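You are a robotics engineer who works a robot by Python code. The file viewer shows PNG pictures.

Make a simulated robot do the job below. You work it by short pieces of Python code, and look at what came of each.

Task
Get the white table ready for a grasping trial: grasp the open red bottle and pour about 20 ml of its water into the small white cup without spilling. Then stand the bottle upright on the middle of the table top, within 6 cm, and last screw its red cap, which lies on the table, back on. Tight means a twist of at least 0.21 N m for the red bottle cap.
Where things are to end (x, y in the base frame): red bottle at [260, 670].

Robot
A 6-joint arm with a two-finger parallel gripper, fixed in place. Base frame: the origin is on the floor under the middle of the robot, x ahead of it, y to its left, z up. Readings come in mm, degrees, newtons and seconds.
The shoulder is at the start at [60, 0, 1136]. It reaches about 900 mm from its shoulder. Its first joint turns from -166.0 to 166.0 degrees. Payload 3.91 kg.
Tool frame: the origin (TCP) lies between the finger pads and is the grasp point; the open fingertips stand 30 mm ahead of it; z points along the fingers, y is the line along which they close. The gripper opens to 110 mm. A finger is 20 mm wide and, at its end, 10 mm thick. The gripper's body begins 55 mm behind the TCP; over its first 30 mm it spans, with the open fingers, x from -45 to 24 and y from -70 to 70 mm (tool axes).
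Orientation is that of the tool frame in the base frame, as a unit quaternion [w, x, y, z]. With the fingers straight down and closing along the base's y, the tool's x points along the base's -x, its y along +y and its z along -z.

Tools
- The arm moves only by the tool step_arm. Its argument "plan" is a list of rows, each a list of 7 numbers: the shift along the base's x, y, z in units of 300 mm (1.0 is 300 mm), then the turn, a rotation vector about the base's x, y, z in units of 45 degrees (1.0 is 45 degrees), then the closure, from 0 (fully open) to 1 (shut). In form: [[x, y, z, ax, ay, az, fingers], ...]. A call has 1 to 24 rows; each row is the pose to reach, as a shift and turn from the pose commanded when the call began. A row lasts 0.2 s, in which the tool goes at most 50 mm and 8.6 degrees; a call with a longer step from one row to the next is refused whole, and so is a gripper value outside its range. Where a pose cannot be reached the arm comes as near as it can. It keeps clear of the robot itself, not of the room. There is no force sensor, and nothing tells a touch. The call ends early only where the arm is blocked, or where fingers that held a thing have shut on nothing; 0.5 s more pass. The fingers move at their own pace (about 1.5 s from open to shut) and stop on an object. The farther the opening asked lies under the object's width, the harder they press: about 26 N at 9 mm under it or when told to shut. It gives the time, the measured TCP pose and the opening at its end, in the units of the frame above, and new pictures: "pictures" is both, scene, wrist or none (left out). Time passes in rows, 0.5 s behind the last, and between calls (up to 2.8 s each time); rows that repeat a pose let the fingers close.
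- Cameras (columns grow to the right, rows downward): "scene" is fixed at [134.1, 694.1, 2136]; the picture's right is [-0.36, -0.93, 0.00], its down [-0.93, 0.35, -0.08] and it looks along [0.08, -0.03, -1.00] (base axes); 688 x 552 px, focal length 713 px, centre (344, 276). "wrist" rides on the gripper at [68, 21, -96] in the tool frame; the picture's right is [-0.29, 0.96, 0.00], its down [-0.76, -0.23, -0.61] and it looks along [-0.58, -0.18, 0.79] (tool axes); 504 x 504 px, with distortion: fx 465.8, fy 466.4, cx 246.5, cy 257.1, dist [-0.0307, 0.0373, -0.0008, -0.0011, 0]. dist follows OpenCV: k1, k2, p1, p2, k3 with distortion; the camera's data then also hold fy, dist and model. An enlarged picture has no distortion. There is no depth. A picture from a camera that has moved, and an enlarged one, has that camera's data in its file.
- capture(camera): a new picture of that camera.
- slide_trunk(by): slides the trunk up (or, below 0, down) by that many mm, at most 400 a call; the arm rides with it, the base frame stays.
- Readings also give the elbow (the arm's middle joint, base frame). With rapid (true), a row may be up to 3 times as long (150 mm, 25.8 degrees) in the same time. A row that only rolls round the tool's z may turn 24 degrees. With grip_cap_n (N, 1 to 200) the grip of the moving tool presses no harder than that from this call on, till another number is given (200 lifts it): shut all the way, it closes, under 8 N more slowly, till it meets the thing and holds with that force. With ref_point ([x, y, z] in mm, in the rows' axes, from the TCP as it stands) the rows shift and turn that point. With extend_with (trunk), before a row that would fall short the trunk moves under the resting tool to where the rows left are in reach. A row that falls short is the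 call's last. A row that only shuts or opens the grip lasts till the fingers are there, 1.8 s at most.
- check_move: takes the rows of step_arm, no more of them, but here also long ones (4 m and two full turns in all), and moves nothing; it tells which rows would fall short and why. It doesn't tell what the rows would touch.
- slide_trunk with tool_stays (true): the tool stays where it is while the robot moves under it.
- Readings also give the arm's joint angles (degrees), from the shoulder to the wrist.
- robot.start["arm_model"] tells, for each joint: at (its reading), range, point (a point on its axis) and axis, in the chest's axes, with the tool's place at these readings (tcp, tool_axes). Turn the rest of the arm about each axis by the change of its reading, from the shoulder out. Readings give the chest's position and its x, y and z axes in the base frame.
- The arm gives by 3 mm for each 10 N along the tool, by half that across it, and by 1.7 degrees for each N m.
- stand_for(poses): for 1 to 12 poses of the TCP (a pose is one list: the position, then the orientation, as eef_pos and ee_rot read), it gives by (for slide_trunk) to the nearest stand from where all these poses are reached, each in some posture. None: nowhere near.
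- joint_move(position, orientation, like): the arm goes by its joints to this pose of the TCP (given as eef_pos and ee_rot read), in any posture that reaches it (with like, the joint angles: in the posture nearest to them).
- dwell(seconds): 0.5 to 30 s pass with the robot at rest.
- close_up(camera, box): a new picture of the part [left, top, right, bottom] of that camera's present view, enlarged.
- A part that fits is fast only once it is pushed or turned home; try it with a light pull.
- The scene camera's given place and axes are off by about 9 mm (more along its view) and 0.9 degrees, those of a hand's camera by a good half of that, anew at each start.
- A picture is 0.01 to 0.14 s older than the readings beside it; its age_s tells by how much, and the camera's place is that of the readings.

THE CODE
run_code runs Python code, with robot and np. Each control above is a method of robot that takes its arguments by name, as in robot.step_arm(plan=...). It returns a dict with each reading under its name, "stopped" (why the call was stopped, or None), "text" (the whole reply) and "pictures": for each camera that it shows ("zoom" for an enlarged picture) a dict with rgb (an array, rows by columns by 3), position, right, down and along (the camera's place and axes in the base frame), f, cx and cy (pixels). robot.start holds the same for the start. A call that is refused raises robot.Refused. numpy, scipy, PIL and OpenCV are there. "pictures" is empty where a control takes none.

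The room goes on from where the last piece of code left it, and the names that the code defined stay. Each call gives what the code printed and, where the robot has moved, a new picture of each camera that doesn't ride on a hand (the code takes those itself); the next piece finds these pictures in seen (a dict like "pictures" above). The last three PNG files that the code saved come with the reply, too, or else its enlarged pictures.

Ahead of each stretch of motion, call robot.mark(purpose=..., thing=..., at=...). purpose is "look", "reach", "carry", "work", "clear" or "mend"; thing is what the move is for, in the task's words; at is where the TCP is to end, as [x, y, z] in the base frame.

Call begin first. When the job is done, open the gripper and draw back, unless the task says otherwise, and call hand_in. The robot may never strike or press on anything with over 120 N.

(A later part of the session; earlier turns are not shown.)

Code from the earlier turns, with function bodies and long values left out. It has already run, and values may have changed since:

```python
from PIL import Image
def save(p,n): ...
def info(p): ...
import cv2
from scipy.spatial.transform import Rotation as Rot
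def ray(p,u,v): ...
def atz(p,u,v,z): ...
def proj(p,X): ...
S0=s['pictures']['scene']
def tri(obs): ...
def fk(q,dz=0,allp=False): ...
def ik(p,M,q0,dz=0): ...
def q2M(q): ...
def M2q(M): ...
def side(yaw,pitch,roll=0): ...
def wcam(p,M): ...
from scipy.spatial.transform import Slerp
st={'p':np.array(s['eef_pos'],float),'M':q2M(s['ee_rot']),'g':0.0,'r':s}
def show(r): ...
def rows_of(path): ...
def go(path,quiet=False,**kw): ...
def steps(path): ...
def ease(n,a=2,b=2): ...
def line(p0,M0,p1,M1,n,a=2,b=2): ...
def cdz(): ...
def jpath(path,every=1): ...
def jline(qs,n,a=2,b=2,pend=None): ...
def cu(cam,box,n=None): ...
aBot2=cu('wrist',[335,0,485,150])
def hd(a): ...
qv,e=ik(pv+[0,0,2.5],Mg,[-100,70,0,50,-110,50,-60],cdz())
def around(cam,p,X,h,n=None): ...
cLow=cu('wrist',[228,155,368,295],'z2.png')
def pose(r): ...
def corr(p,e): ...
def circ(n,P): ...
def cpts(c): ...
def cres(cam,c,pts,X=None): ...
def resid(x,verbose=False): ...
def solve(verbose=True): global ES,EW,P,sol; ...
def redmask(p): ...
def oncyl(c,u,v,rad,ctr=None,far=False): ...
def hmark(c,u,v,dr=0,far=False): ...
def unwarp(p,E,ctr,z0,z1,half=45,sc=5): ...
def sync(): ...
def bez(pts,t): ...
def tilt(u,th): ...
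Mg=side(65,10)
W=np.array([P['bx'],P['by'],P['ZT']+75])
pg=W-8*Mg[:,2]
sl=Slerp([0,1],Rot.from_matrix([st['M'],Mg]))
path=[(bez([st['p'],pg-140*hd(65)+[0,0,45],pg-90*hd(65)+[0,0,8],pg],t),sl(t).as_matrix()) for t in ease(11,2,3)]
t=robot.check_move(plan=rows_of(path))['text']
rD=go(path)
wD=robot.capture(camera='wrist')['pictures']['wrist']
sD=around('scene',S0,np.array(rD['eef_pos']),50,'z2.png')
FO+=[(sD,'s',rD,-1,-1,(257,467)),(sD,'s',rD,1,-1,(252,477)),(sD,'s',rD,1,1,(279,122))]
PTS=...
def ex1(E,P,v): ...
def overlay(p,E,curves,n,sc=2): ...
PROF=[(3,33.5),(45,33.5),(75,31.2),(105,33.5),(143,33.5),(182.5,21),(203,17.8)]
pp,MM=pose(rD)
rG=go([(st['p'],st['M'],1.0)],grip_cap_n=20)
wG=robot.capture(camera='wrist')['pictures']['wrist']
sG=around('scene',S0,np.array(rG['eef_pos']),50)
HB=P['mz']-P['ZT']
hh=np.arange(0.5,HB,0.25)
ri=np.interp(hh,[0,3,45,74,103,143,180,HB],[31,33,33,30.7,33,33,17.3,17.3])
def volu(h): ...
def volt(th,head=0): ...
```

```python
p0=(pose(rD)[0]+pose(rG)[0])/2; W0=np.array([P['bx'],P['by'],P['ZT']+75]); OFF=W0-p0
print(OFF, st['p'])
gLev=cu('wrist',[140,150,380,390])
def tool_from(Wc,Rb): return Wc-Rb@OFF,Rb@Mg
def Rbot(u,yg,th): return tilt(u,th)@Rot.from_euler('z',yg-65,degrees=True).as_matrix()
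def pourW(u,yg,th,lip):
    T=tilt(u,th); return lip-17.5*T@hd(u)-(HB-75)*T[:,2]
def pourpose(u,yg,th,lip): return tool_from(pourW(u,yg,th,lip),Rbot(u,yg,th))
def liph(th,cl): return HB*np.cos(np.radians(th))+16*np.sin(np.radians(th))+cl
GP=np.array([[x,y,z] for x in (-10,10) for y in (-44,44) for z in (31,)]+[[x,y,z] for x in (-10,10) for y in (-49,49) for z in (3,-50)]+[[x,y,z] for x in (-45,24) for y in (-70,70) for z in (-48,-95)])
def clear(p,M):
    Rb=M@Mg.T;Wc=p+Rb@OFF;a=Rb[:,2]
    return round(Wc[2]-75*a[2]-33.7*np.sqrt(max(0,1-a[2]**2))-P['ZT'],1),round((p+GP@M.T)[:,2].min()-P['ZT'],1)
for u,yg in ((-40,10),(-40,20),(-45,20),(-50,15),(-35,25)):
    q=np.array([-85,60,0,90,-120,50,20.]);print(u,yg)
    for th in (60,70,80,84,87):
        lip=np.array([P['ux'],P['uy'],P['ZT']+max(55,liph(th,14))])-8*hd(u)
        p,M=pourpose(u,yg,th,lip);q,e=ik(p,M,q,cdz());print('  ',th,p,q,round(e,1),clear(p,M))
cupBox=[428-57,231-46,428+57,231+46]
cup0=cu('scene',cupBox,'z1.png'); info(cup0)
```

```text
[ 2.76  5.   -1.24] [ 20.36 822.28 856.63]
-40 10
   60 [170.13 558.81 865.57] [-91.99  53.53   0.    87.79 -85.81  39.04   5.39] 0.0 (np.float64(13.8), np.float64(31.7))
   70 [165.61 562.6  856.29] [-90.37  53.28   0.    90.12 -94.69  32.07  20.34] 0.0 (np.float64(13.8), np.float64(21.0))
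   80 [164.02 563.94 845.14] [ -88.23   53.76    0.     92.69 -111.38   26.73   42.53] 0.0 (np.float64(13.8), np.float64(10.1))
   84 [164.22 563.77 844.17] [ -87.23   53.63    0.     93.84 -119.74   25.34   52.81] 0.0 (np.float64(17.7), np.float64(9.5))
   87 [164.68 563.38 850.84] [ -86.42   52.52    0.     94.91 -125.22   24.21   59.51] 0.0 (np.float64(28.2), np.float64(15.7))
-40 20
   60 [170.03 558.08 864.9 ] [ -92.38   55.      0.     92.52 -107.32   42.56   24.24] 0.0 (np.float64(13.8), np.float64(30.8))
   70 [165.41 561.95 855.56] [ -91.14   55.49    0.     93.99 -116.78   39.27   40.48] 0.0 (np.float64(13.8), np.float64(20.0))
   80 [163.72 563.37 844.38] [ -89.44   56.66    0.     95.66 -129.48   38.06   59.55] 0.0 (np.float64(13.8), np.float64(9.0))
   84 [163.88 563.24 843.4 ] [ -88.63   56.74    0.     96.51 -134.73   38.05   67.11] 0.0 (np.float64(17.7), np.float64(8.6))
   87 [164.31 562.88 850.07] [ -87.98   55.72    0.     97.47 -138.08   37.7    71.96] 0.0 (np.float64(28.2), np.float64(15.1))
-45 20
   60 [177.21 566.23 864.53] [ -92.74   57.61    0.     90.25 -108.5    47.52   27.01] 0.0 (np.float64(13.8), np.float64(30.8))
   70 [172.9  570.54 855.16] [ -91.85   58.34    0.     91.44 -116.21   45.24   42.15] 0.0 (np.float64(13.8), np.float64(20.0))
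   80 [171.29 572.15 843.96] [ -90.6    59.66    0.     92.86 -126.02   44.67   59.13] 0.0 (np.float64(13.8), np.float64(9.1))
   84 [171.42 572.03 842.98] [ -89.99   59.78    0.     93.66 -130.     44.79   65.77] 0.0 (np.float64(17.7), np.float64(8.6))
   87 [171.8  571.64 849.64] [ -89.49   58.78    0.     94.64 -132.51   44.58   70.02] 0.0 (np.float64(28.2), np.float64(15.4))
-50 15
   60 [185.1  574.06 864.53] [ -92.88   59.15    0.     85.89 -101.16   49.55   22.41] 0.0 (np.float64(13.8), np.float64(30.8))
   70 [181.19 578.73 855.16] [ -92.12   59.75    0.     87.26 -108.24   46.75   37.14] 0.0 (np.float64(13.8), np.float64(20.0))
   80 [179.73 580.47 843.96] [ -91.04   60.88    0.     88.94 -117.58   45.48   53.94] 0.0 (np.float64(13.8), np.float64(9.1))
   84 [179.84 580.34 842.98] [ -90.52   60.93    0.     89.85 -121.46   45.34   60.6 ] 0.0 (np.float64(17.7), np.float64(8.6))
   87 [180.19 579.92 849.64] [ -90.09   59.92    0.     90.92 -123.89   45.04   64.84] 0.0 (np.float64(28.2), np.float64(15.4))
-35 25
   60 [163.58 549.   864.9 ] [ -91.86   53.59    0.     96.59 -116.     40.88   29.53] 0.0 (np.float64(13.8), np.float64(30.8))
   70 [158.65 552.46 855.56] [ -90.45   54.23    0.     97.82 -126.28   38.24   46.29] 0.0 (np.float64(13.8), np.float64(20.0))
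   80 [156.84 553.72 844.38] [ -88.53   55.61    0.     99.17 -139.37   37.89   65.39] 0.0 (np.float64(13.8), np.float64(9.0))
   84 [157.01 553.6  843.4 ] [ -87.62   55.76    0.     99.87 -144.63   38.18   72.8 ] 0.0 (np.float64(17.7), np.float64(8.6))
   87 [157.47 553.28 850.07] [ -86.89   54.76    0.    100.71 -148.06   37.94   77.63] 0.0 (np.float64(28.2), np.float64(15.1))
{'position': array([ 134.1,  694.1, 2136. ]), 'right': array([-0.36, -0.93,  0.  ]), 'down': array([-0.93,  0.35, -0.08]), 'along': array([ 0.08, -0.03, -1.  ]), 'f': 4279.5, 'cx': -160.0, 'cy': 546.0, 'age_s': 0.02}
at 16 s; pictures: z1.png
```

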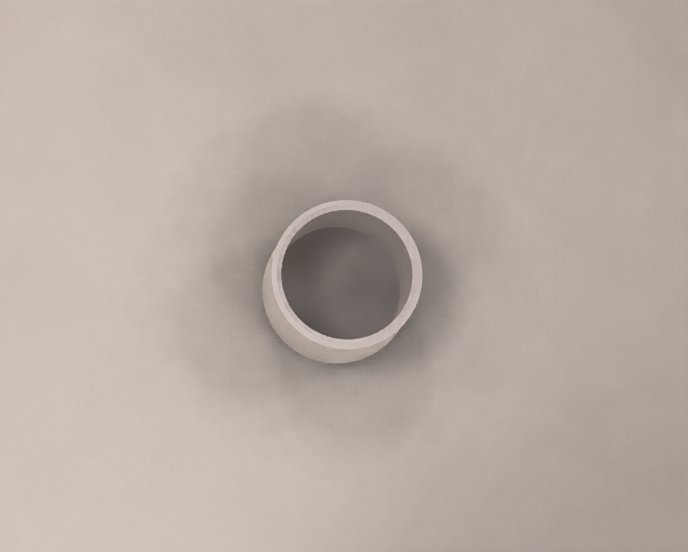

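```python
U,YG=-40,22
def sm(t): t=np.clip(t,0,1); return t*t*(3-2*t)
LXY=np.array([P['ux'],P['uy'],0])-8*hd(U)
W1=pourW(U,YG,68,LXY+[0,0,P['ZT']+liph(68,26)])
Wc0=st['p']+OFF
n=21;path=[]
for i,t in enumerate(ease(n,4,5)):
    Wc=bez([Wc0,Wc0+[0,0,95],W1+[-50,110,45],W1],t)
    k=np.clip((t-.12)/.88,0,1); k2=0.5*k+0.5*sm(k); kk=np.clip((t-.15)/.85,0,1)**1.25
    path.append(tool_from(Wc,Rbot(U,65+(YG-65)*k2,68*kk)))
print(steps(path).max(0))
for w in path: 
    Rb=w[1]@Mg.T;bot=w[0]+Rb@(OFF-[0,0,75]);print(w[0].round(),clear(*w),round(np.hypot(bot[0]-P['px'],bot[1]-P['py'])))
jpath(path,3)
print(robot.check_move(plan=rows_of(path))['text'])
```

```text
[25.34  6.45]
[ 20. 822. 860.] (np.float64(2.8), np.float64(43.0)) 128
[ 21. 822. 866.] (np.float64(9.2), np.float64(49.5)) 128
[ 22. 820. 875.] (np.float64(18.0), np.float64(58.3)) 126
[ 24. 816. 885.] (np.float64(28.2), np.float64(68.5)) 121
[ 29. 808. 896.] (np.float64(38.0), np.float64(77.3)) 114
[ 35. 798. 904.] (np.float64(44.3), np.float64(81.1)) 106
[ 42. 786. 910.] (np.float64(48.4), np.float64(82.2)) 97
[ 51. 772. 913.] (np.float64(50.5), np.float64(81.3)) 87
[ 61. 755. 915.] (np.float64(51.1), np.float64(79.0)) 75
[ 71. 738. 915.] (np.float64(50.4), np.float64(75.7)) 64
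[ 82. 719. 913.] (np.float64(48.7), np.float64(71.8)) 53
[ 93. 699. 911.] (np.float64(46.2), np.float64(67.6)) 46
[105. 678. 906.] (np.float64(43.1), np.float64(63.3)) 46
[117. 657. 901.] (np.float64(39.8), np.float64(59.1)) 53
[129. 635. 895.] (np.float64(36.3), np.float64(55.1)) 65
[140. 614. 889.] (np.float64(32.9), np.float64(51.2)) 81
[149. 596. 882.] (np.float64(30.2), np.float64(48.1)) 96
[156. 582. 877.] (np.float64(28.3), np.float64(43.1)) 108
[161. 571. 873.] (np.float64(27.0), np.float64(38.6)) 117
[165. 565. 871.] (np.float64(26.2), np.float64(35.6)) 123
[166. 561. 869.] (np.float64(25.8), np.float64(34.2)) 126
0 [ 20. 822. 860.] [-101.   89.    0.   28. -109.   38.  -59.] 0.0
3 [ 24. 816. 885.] [-101.   84.    0.   33. -110.   38.  -58.] 0.0
6 [ 42. 786. 910.] [-101.   78.    0.   43. -111.   45.  -46.] 0.0
9 [ 71. 738. 915.] [-101.   72.    0.   54. -108.   52.  -29.] 0.0
12 [105. 678. 906.] [-100.   65.    0.   68. -103.   53.  -11.] 0.0
15 [140. 614. 889.] [ -96.   58.    0.   82. -104.   48.   12.] 0.0
18 [161. 571. 873.] [ -93.   54.    0.   92. -113.   42.   32.] 0.0
20 [166. 561. 869.] [ -91.   54.    0.   95. -116.   41.   38.] 0.0
every row is in reach
at 16 s; pictures: scene
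```

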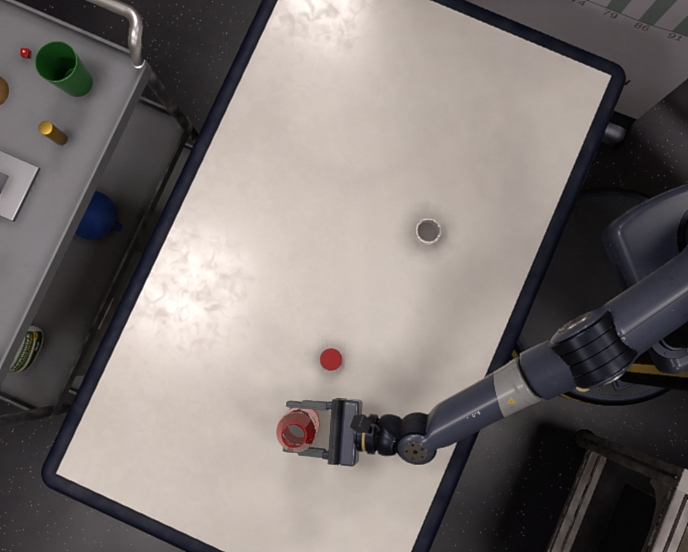

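```python
robot.mark(purpose='carry',thing='red bottle',at=[float(x) for x in path[-1][0]])
rE=go(path)
def botcurves(p,M):
    Rb=M@Mg.T;Wc=p+Rb@OFF
    return [Wc+cpts((0,0,h-75,r_))@Rb.T for h,r_ in PROF[:5]+[(P['kz']-P['ZT'],21),(HB,17.7)]]
def tiltof(r):
    p,M=pose(r);Rb=M@Mg.T;a=Rb[:,2];dn=np.array([0,0,-1.])+a*a[2];dn/=np.linalg.norm(dn)
    lip=p+Rb@OFF+(HB-75)*a+17.5*dn
    return round(np.degrees(np.arccos(a[2])),2),(lip-[P['ux'],P['uy'],P['ZT']])@np.stack([hd(U),hd(U+90),[0,0,1]],1)
print(tiltof(rE))
wE=robot.capture(camera='wrist')['pictures']['wrist']
overlay(wE,EW,botcurves(*pose(rE))[:5],'z1.png')
sE=cu('scene',[320,205,500,350]); overlay(sE,ES,botcurves(*pose(rE))+[cpts(circ('cupo',P))],'z2.png')
cupE=cu('scene',cupBox); overlay(cupE,ES,botcurves(*pose(rE))[-2:]+[cpts(circ('cupo',P))],'z3.png')
```

```text
t 21.1 pos [165.6, 562.4, 867.1] err [-0.5  1.2 -2.3] rot err [-0.06  0.02 -0.12] open 66.5 q [-91.3, 54.1, 0.0, 94.7, -117.0, 40.8, 38.4] chest [-0.8, 2.4, 1036.1] stopped None
(np.float64(67.97), array([ -9.11,   0.37, 114.36]))
at 21 s; pictures: scene, z1.png, z2.png, z3.png
```

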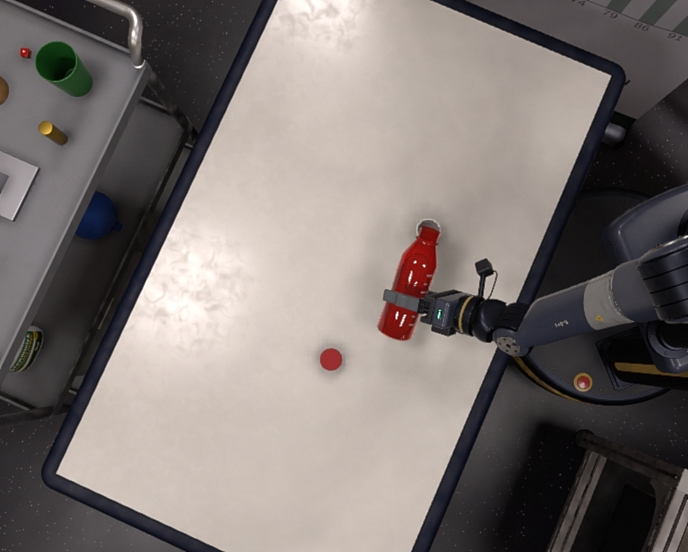

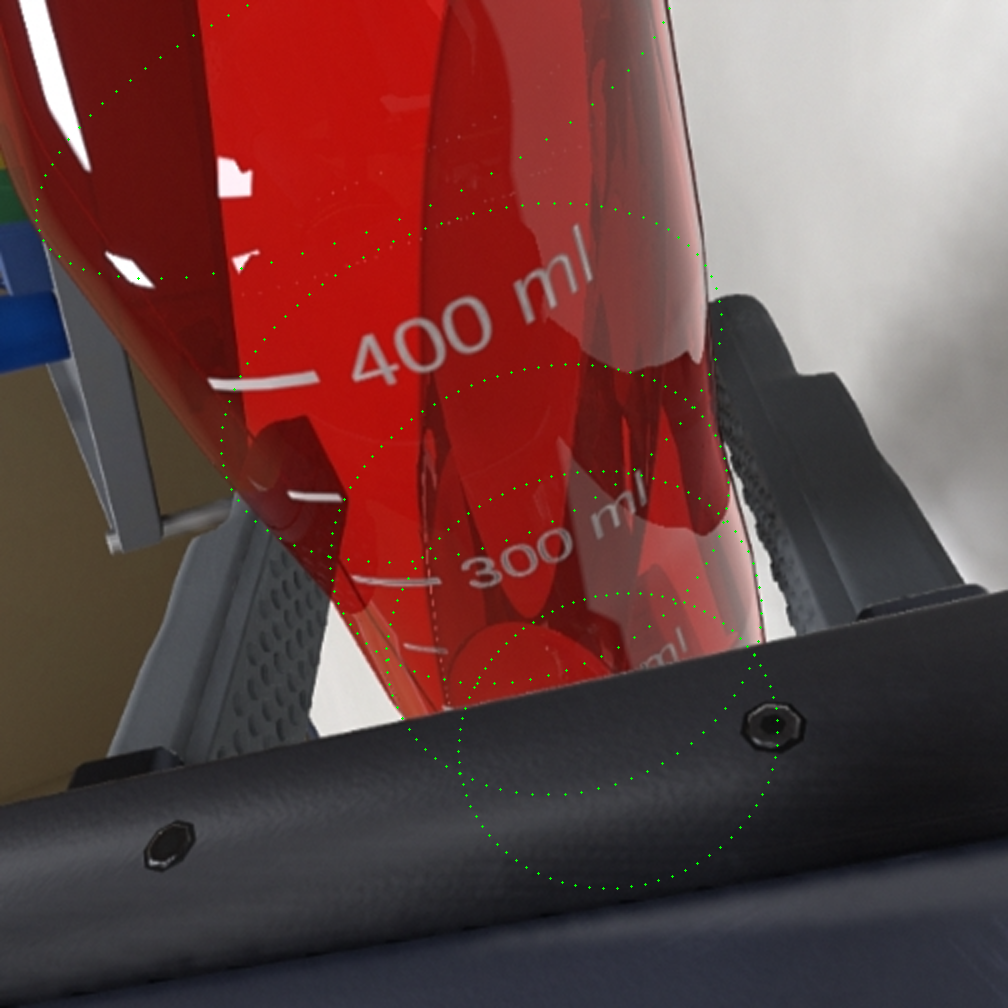

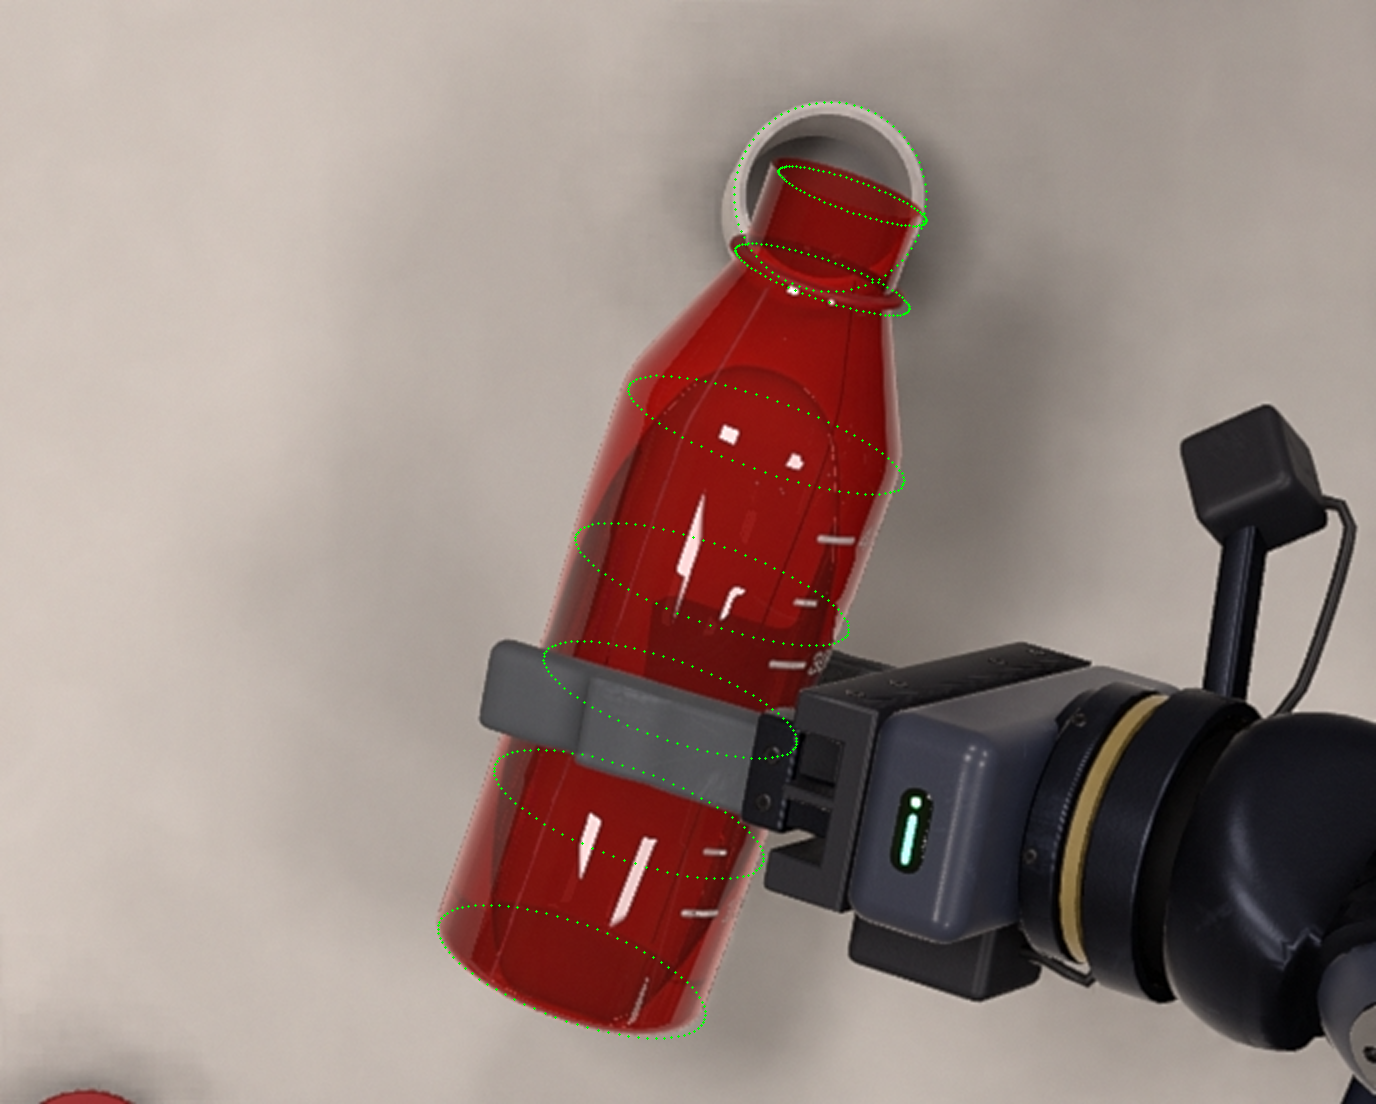

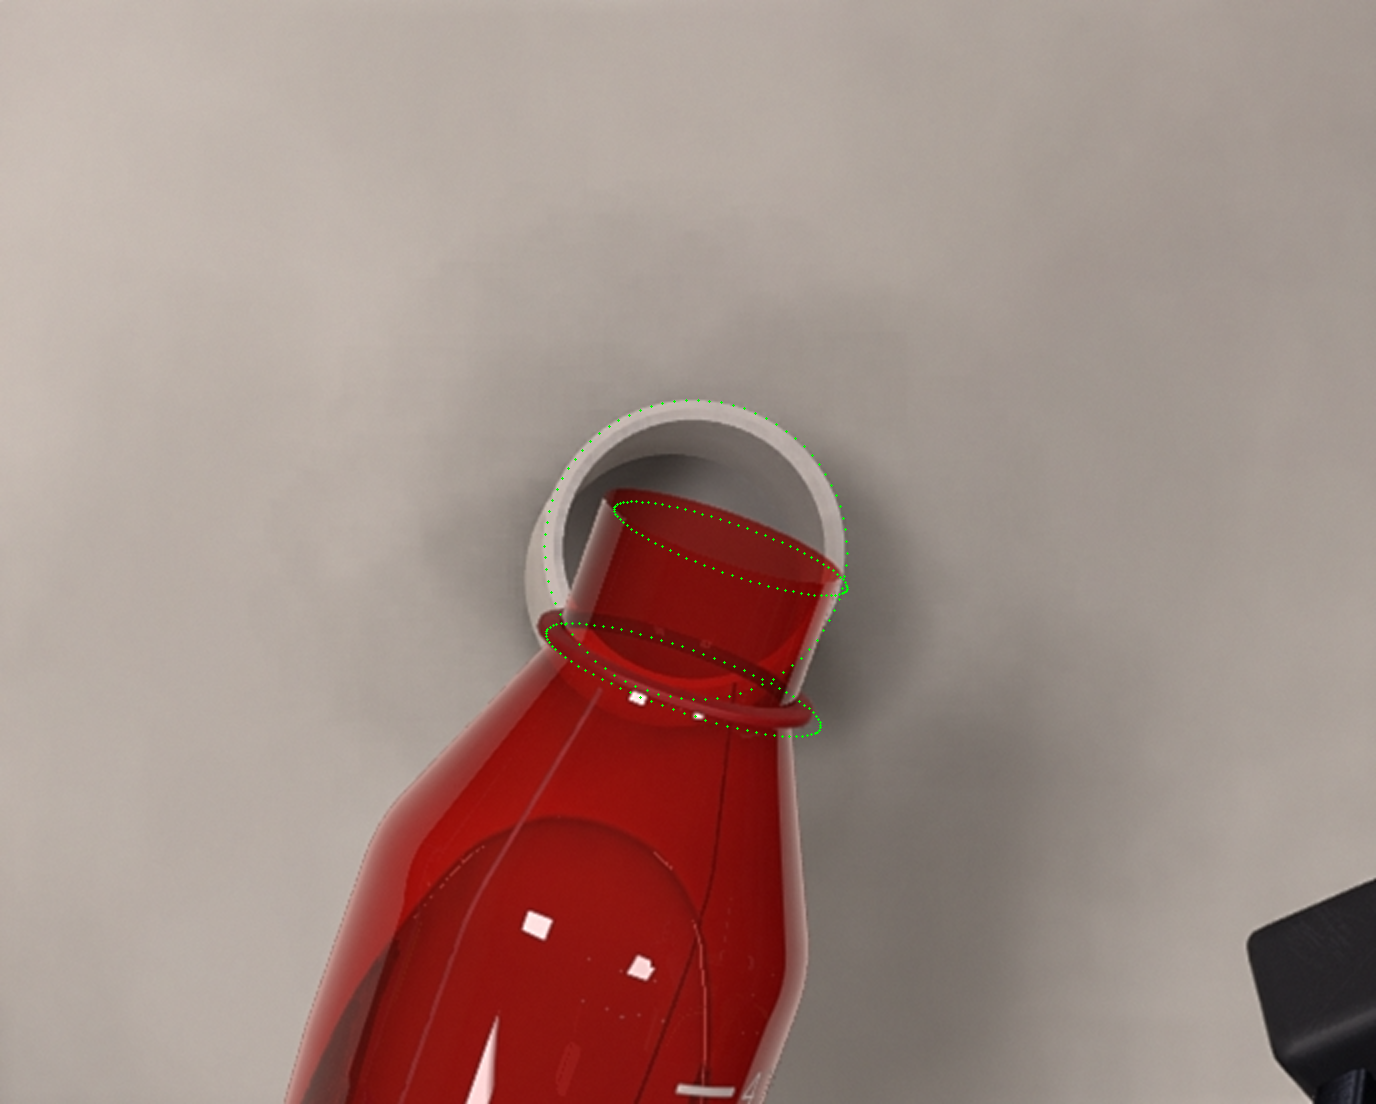

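```python
LXY=np.array([P['ux'],P['uy'],0])-9*hd(U)-1*hd(U+90)
def pp_(th):
    cl=np.interp(th,[68,80],[26,16])
    return pourpose(U,YG,th,LXY+[0,0,P['ZT']+max(56,liph(th,cl))])
robot.mark(purpose='work',thing='pour water from the red bottle into the small white cup',at=[float(x) for x in pp_(84.5)[0]])
path=[pp_(68+12.5*t) for t in ease(10,1,5)]
rF=go(path); print(tiltof(rF),clear(*pose(rF)))
cupF=cu('scene',cupBox); overlay(cupF,ES,botcurves(*pose(rF))[-1:],'z1.png')
wF=robot.capture(camera='wrist')['pictures']['wrist'];save(wF,'z2.png')
```

```text
t 23.2 pos [162.7, 564.1, 844.6] err [ 0.4  0.9 -1. ] rot err [-0.43  0.01 -0.05] open 66.5 q [-89.6, 57.0, 0.0, 96.2, -131.6, 40.1, 61.7] chest [-0.8, 2.5, 1036.1] stopped None
(np.float64(80.23), array([-9.27,  0.  , 64.73])) (np.float64(14.4), np.float64(9.4))
at 24 s; pictures: scene, z1.png, z2.png
```

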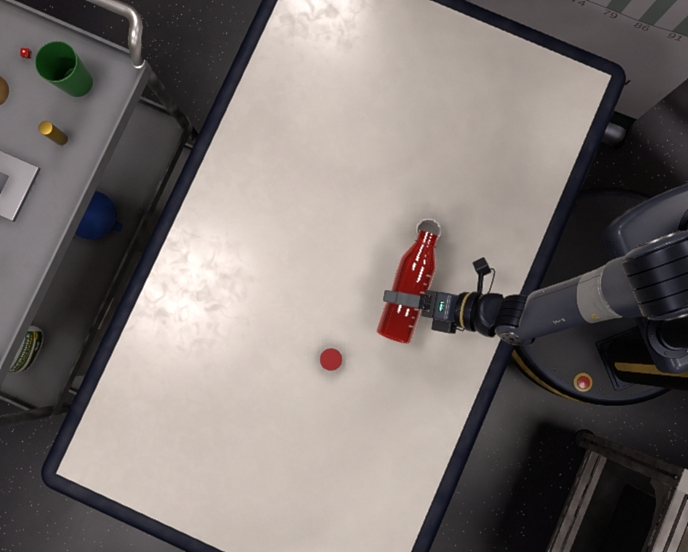

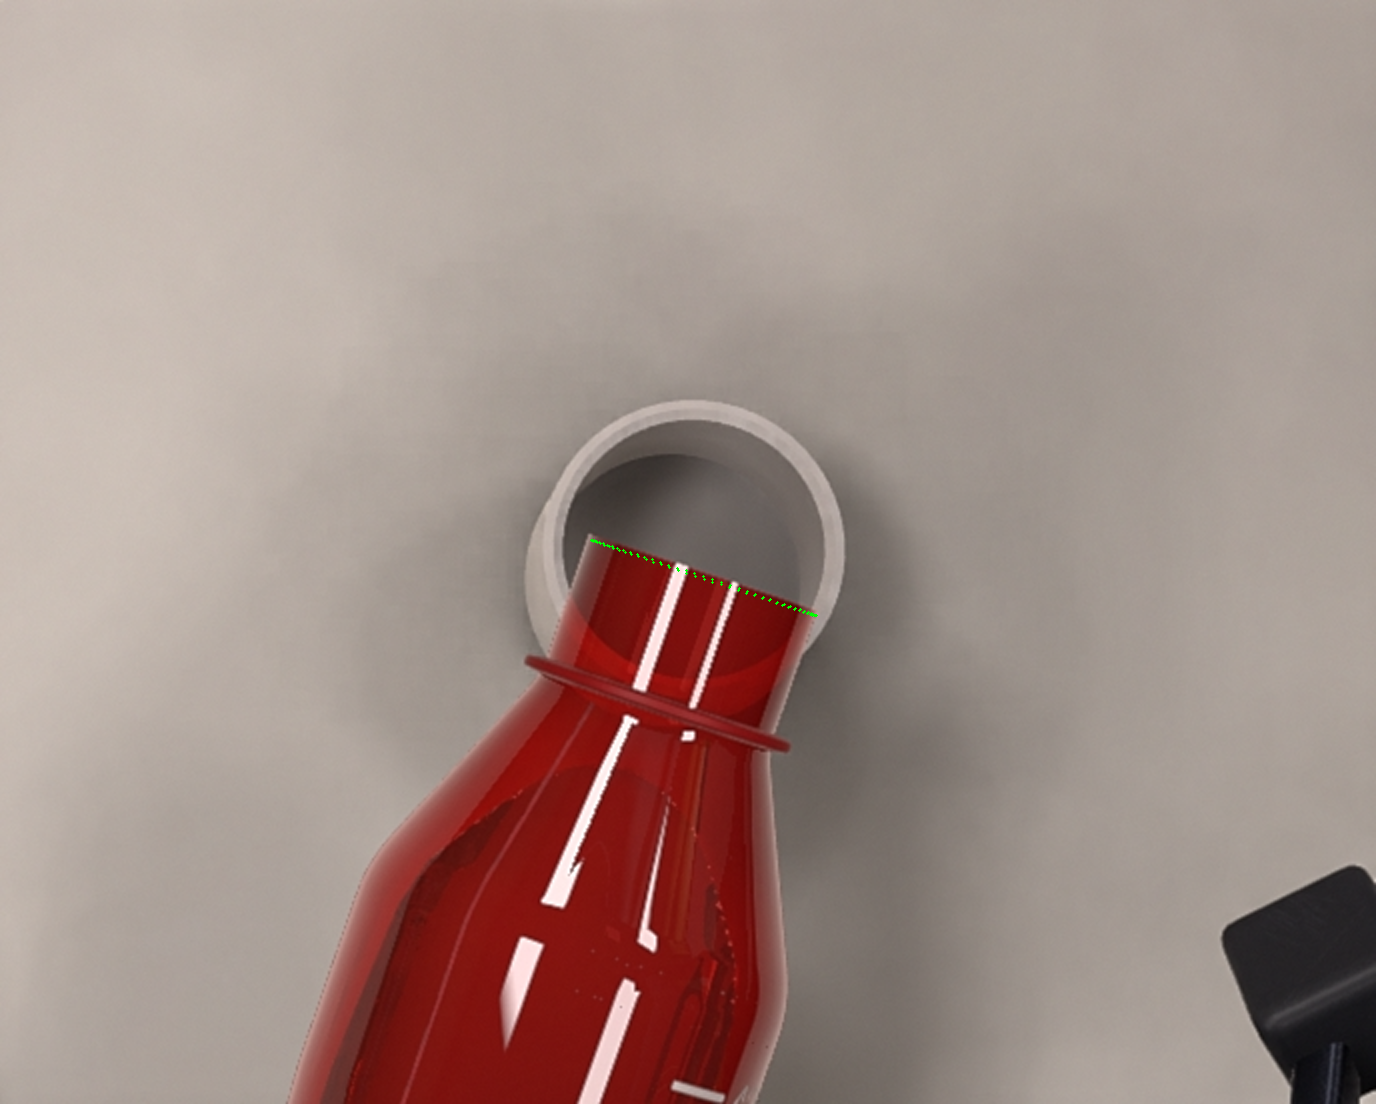

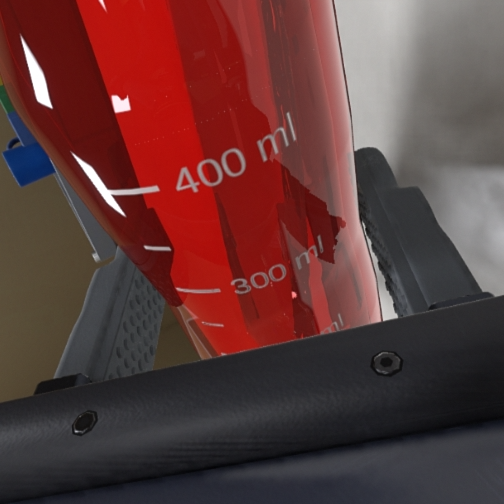

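```python
th=80.5
def tilt_to(t2,n,a=1,b=2):
    global th
    r=go([pp_(th+(t2-th)*t) for t in ease(n,a,b)]); th=t2; print(tiltof(r),clear(*pose(r))); return r
def cupview(p,sc=4,gain=1.5):
    im=np.clip(p['rgb'][190:430,230:440].astype(float)*gain,0,255).astype(np.uint8)
    return cv2.resize(im,None,fx=sc,fy=sc,interpolation=cv2.INTER_CUBIC)
r=tilt_to(83,5)
c1=cu('scene',cupBox)
Image.fromarray(np.hstack([cupview(cupF),cupview(c1)])).save('z1.png')
```

```text
t 25.0 pos [162.5, 564.6, 842.9] err [0.2 1.5 0.4] rot err [-0.05 -0.11 -0.01] open 66.5 q [-89.0, 57.4, 0.0, 96.5, -135.0, 40.5, 66.5] chest [-0.8, 2.4, 1036.1] stopped None
(np.float64(82.89), array([-9.83,  0.23, 57.15])) (np.float64(16.0), np.float64(8.0))
at 25 s; pictures: scene, z1.png
```

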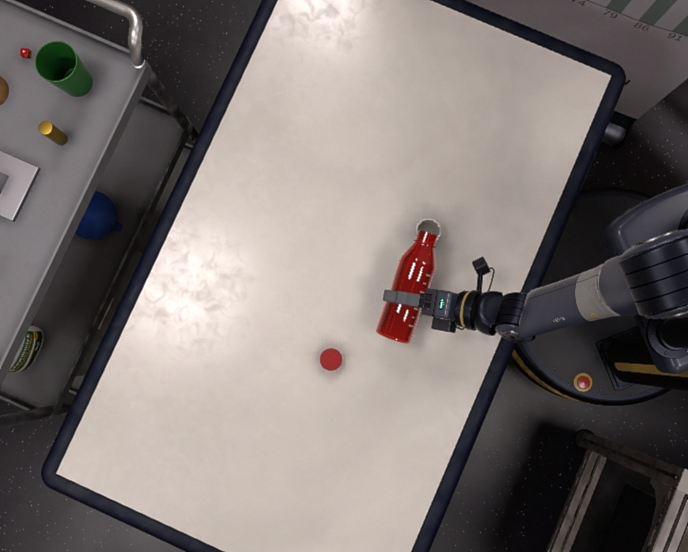

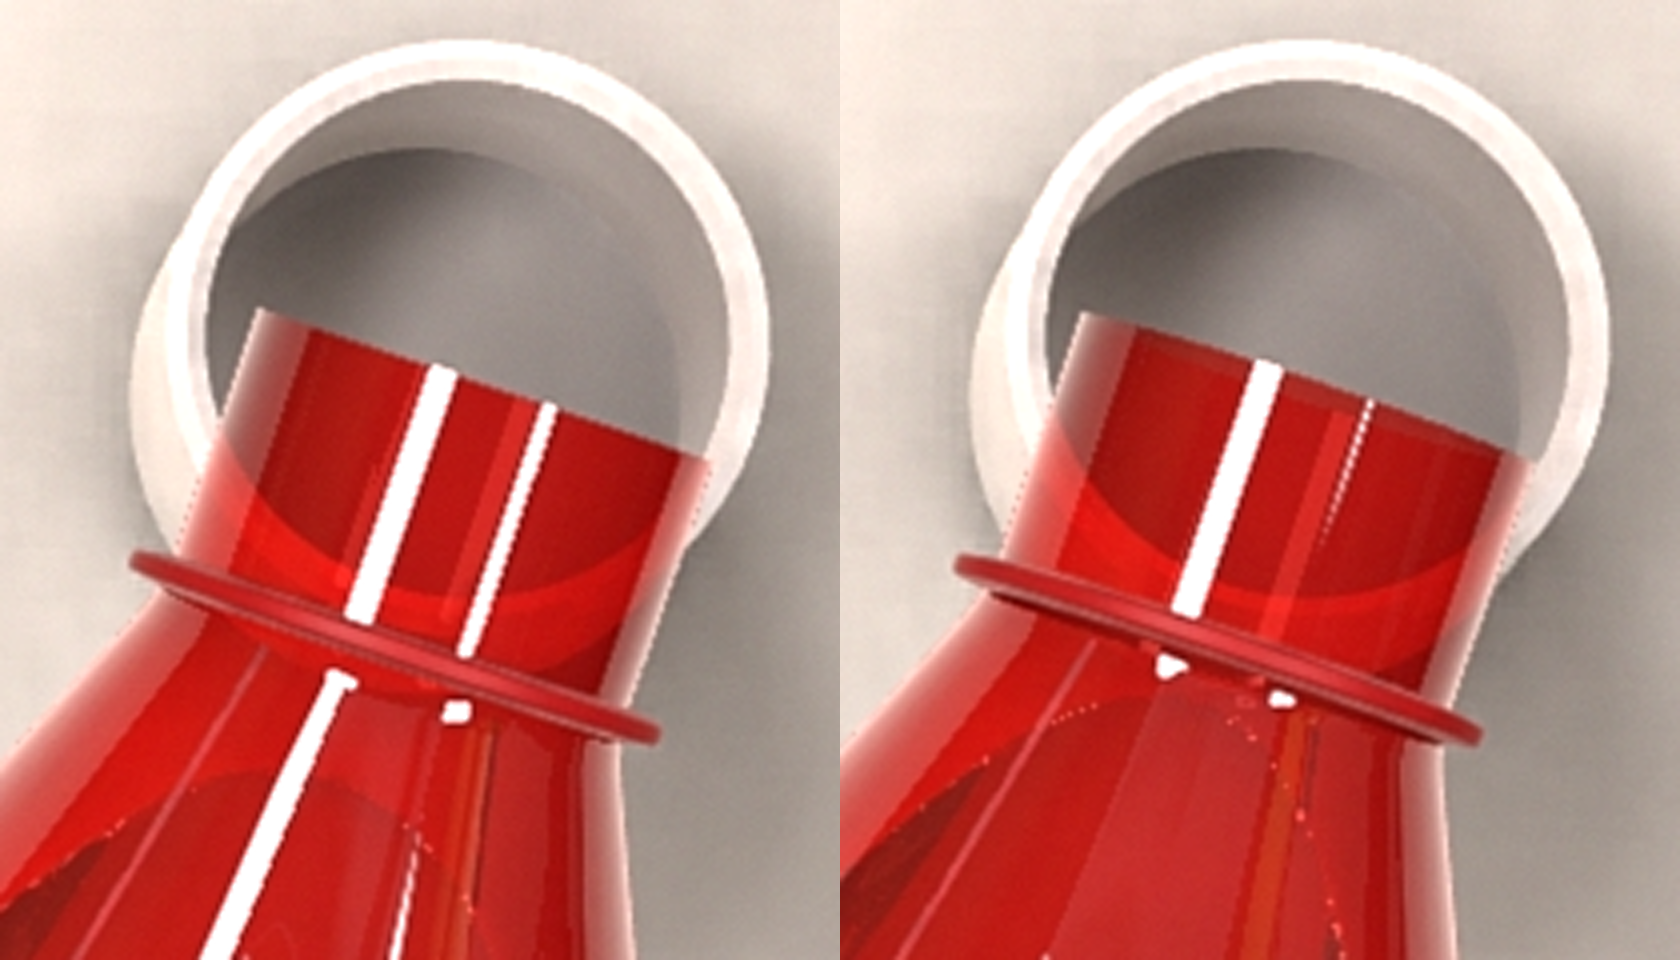

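```python
r=tilt_to(83.8,3,0,1)
c2=cu('scene',cupBox)
Image.fromarray(np.hstack([cupview(c1),cupview(c2)])).save('z1.png')
```

```text
t 26.2 pos [162.8, 564.3, 843.3] err [ 0.4  1.3 -0.5] rot err [-0.22 -0.06 -0.12] open 66.5 q [-88.9, 57.4, 0.0, 96.8, -136.1, 40.6, 68.1] chest [-0.8, 2.4, 1036.1] stopped None
(np.float64(83.61), array([-9.47, -0.02, 55.92])) (np.float64(17.3), np.float64(8.5))
at 26 s; pictures: scene, z1.png
```

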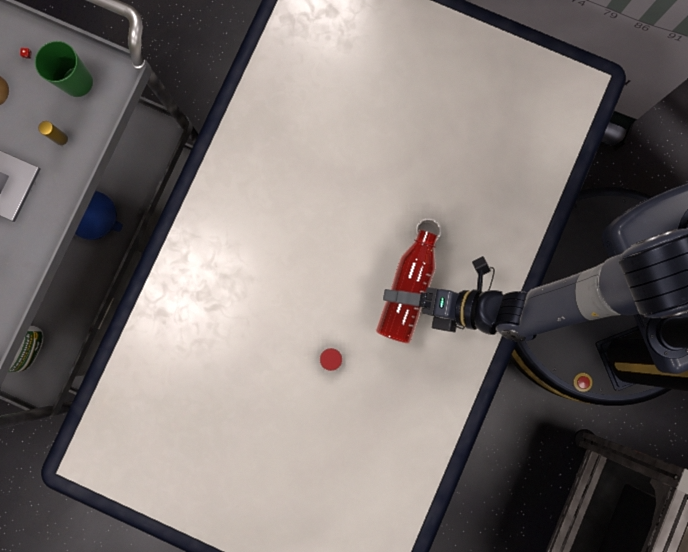

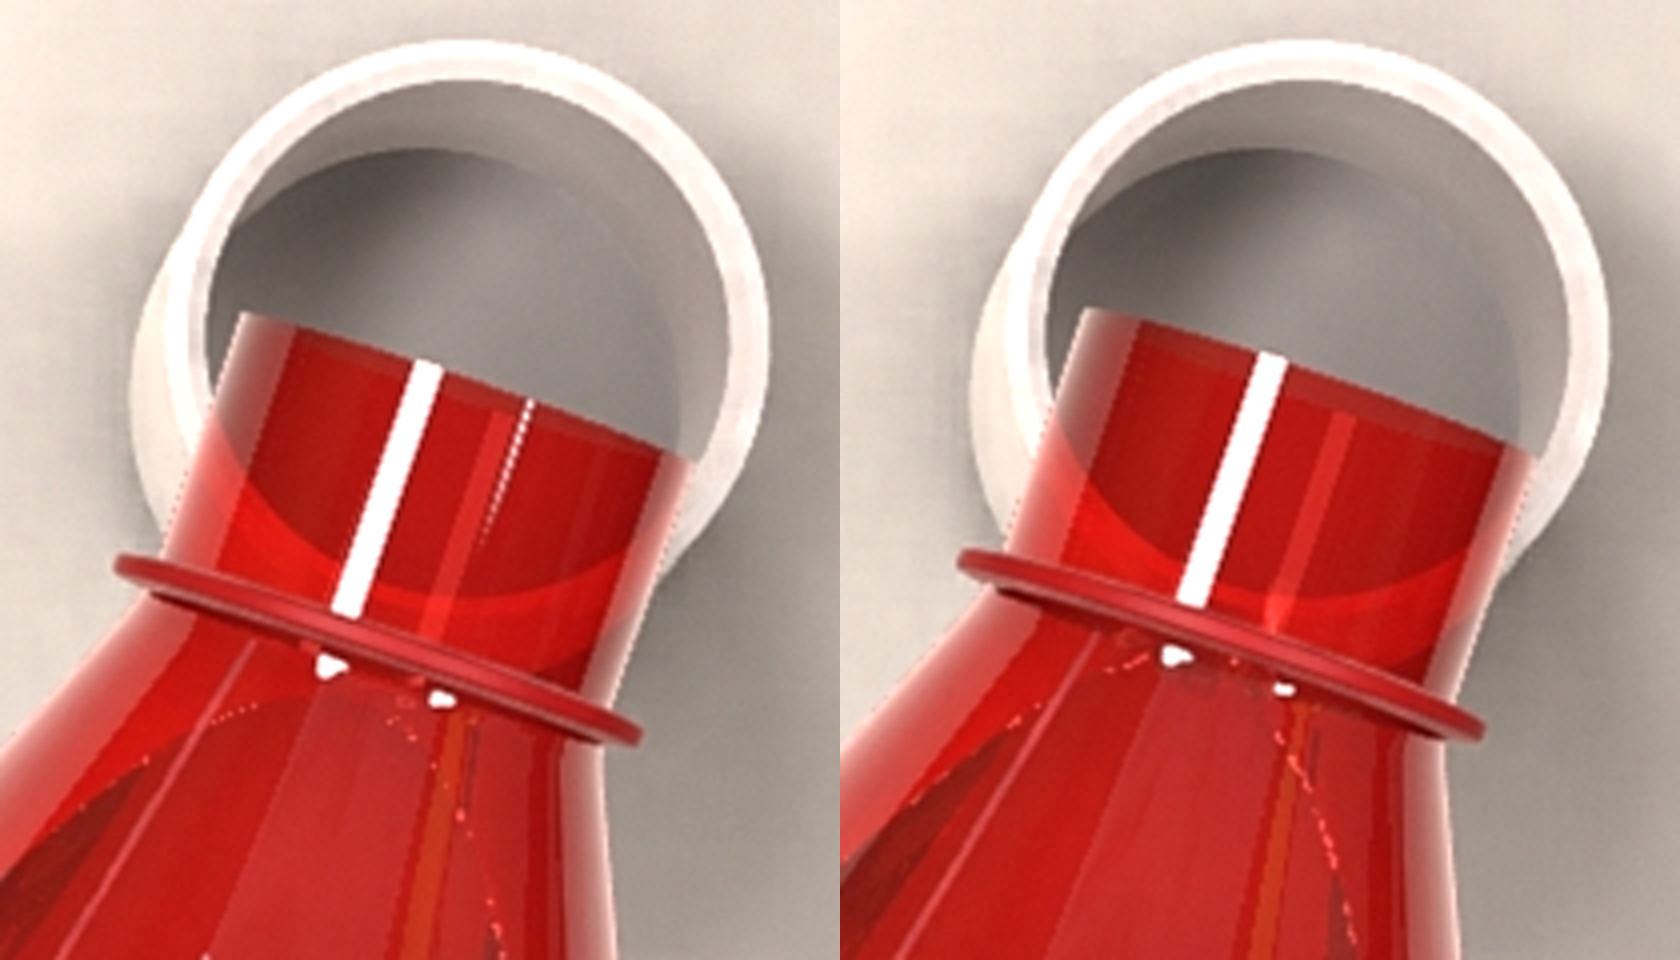

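```python
r=tilt_to(84.6,3,0,1)
c3=cu('scene',cupBox)
Image.fromarray(np.hstack([cupview(c2),cupview(c3)])).save('z1.png')
```

```text
t 27.5 pos [164.0, 563.1, 846.6] err [1.5 0.1 1. ] rot err [ 0.01  0.08 -0.09] open 66.5 q [-88.6, 57.0, 0.0, 97.1, -137.2, 40.5, 69.7] chest [-0.8, 2.4, 1036.1] stopped None
(np.float64(84.67), array([-7.92, -0.12, 56.88])) (np.float64(21.9), np.float64(12.0))
at 27 s; pictures: scene, z1.png
```

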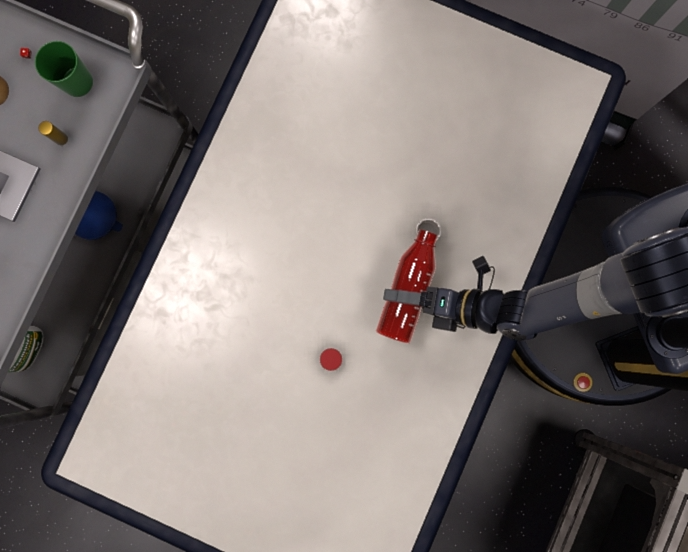

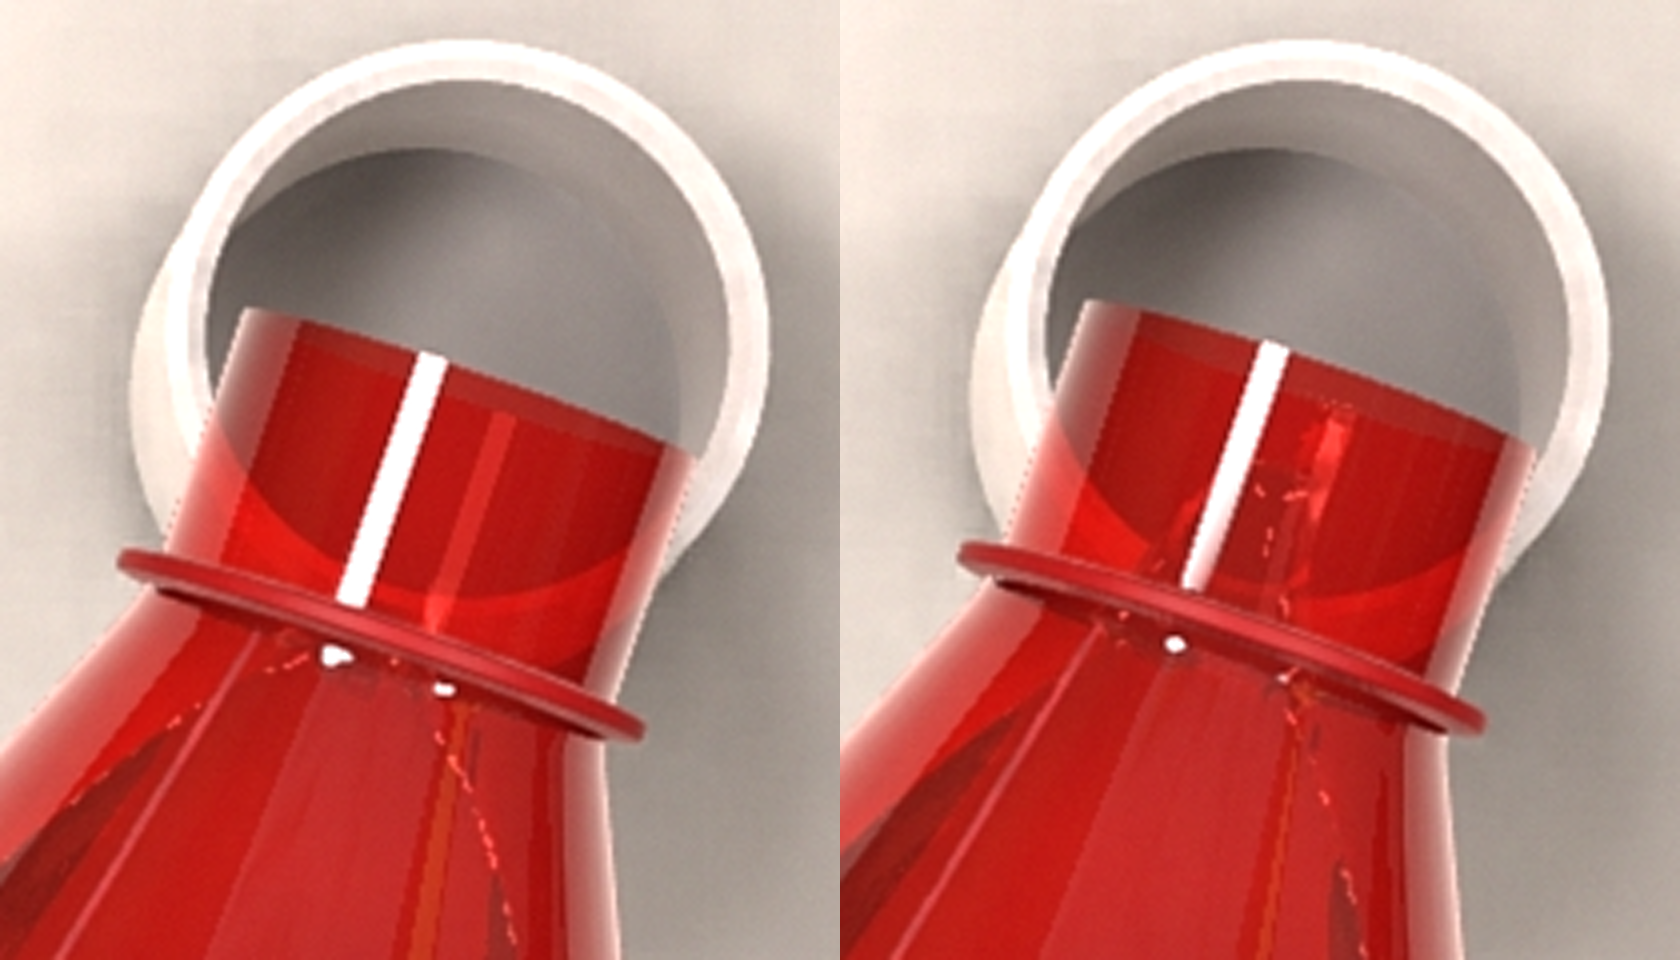

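```python
def pp_(th):
    cl=np.interp(th,[68,80],[26,16])
    return pourpose(U,YG,th,LXY+[0,0,P['ZT']+max(np.interp(th,[84.6,86.5],[56,52]),liph(th,cl))])
r=tilt_to(85.2,2,0,0)
c4=cu('scene',cupBox)
Image.fromarray(np.hstack([cupview(c3),cupview(c4)])).save('z1.png')
```

```text
t 30.8 pos [165.7, 563.6, 845.3] err [ 3.1  0.7 -0.3] rot err [-0.13  0.14 -0.13] open 66.5 q [-88.4, 57.0, 0.0, 97.2, -137.7, 40.3, 70.6] chest [-0.7, 2.4, 1036.1] stopped None
(np.float64(85.22), array([-7.03,  1.28, 54.33])) (np.float64(21.3), np.float64(10.8))
at 31 s; pictures: scene, z1.png
```

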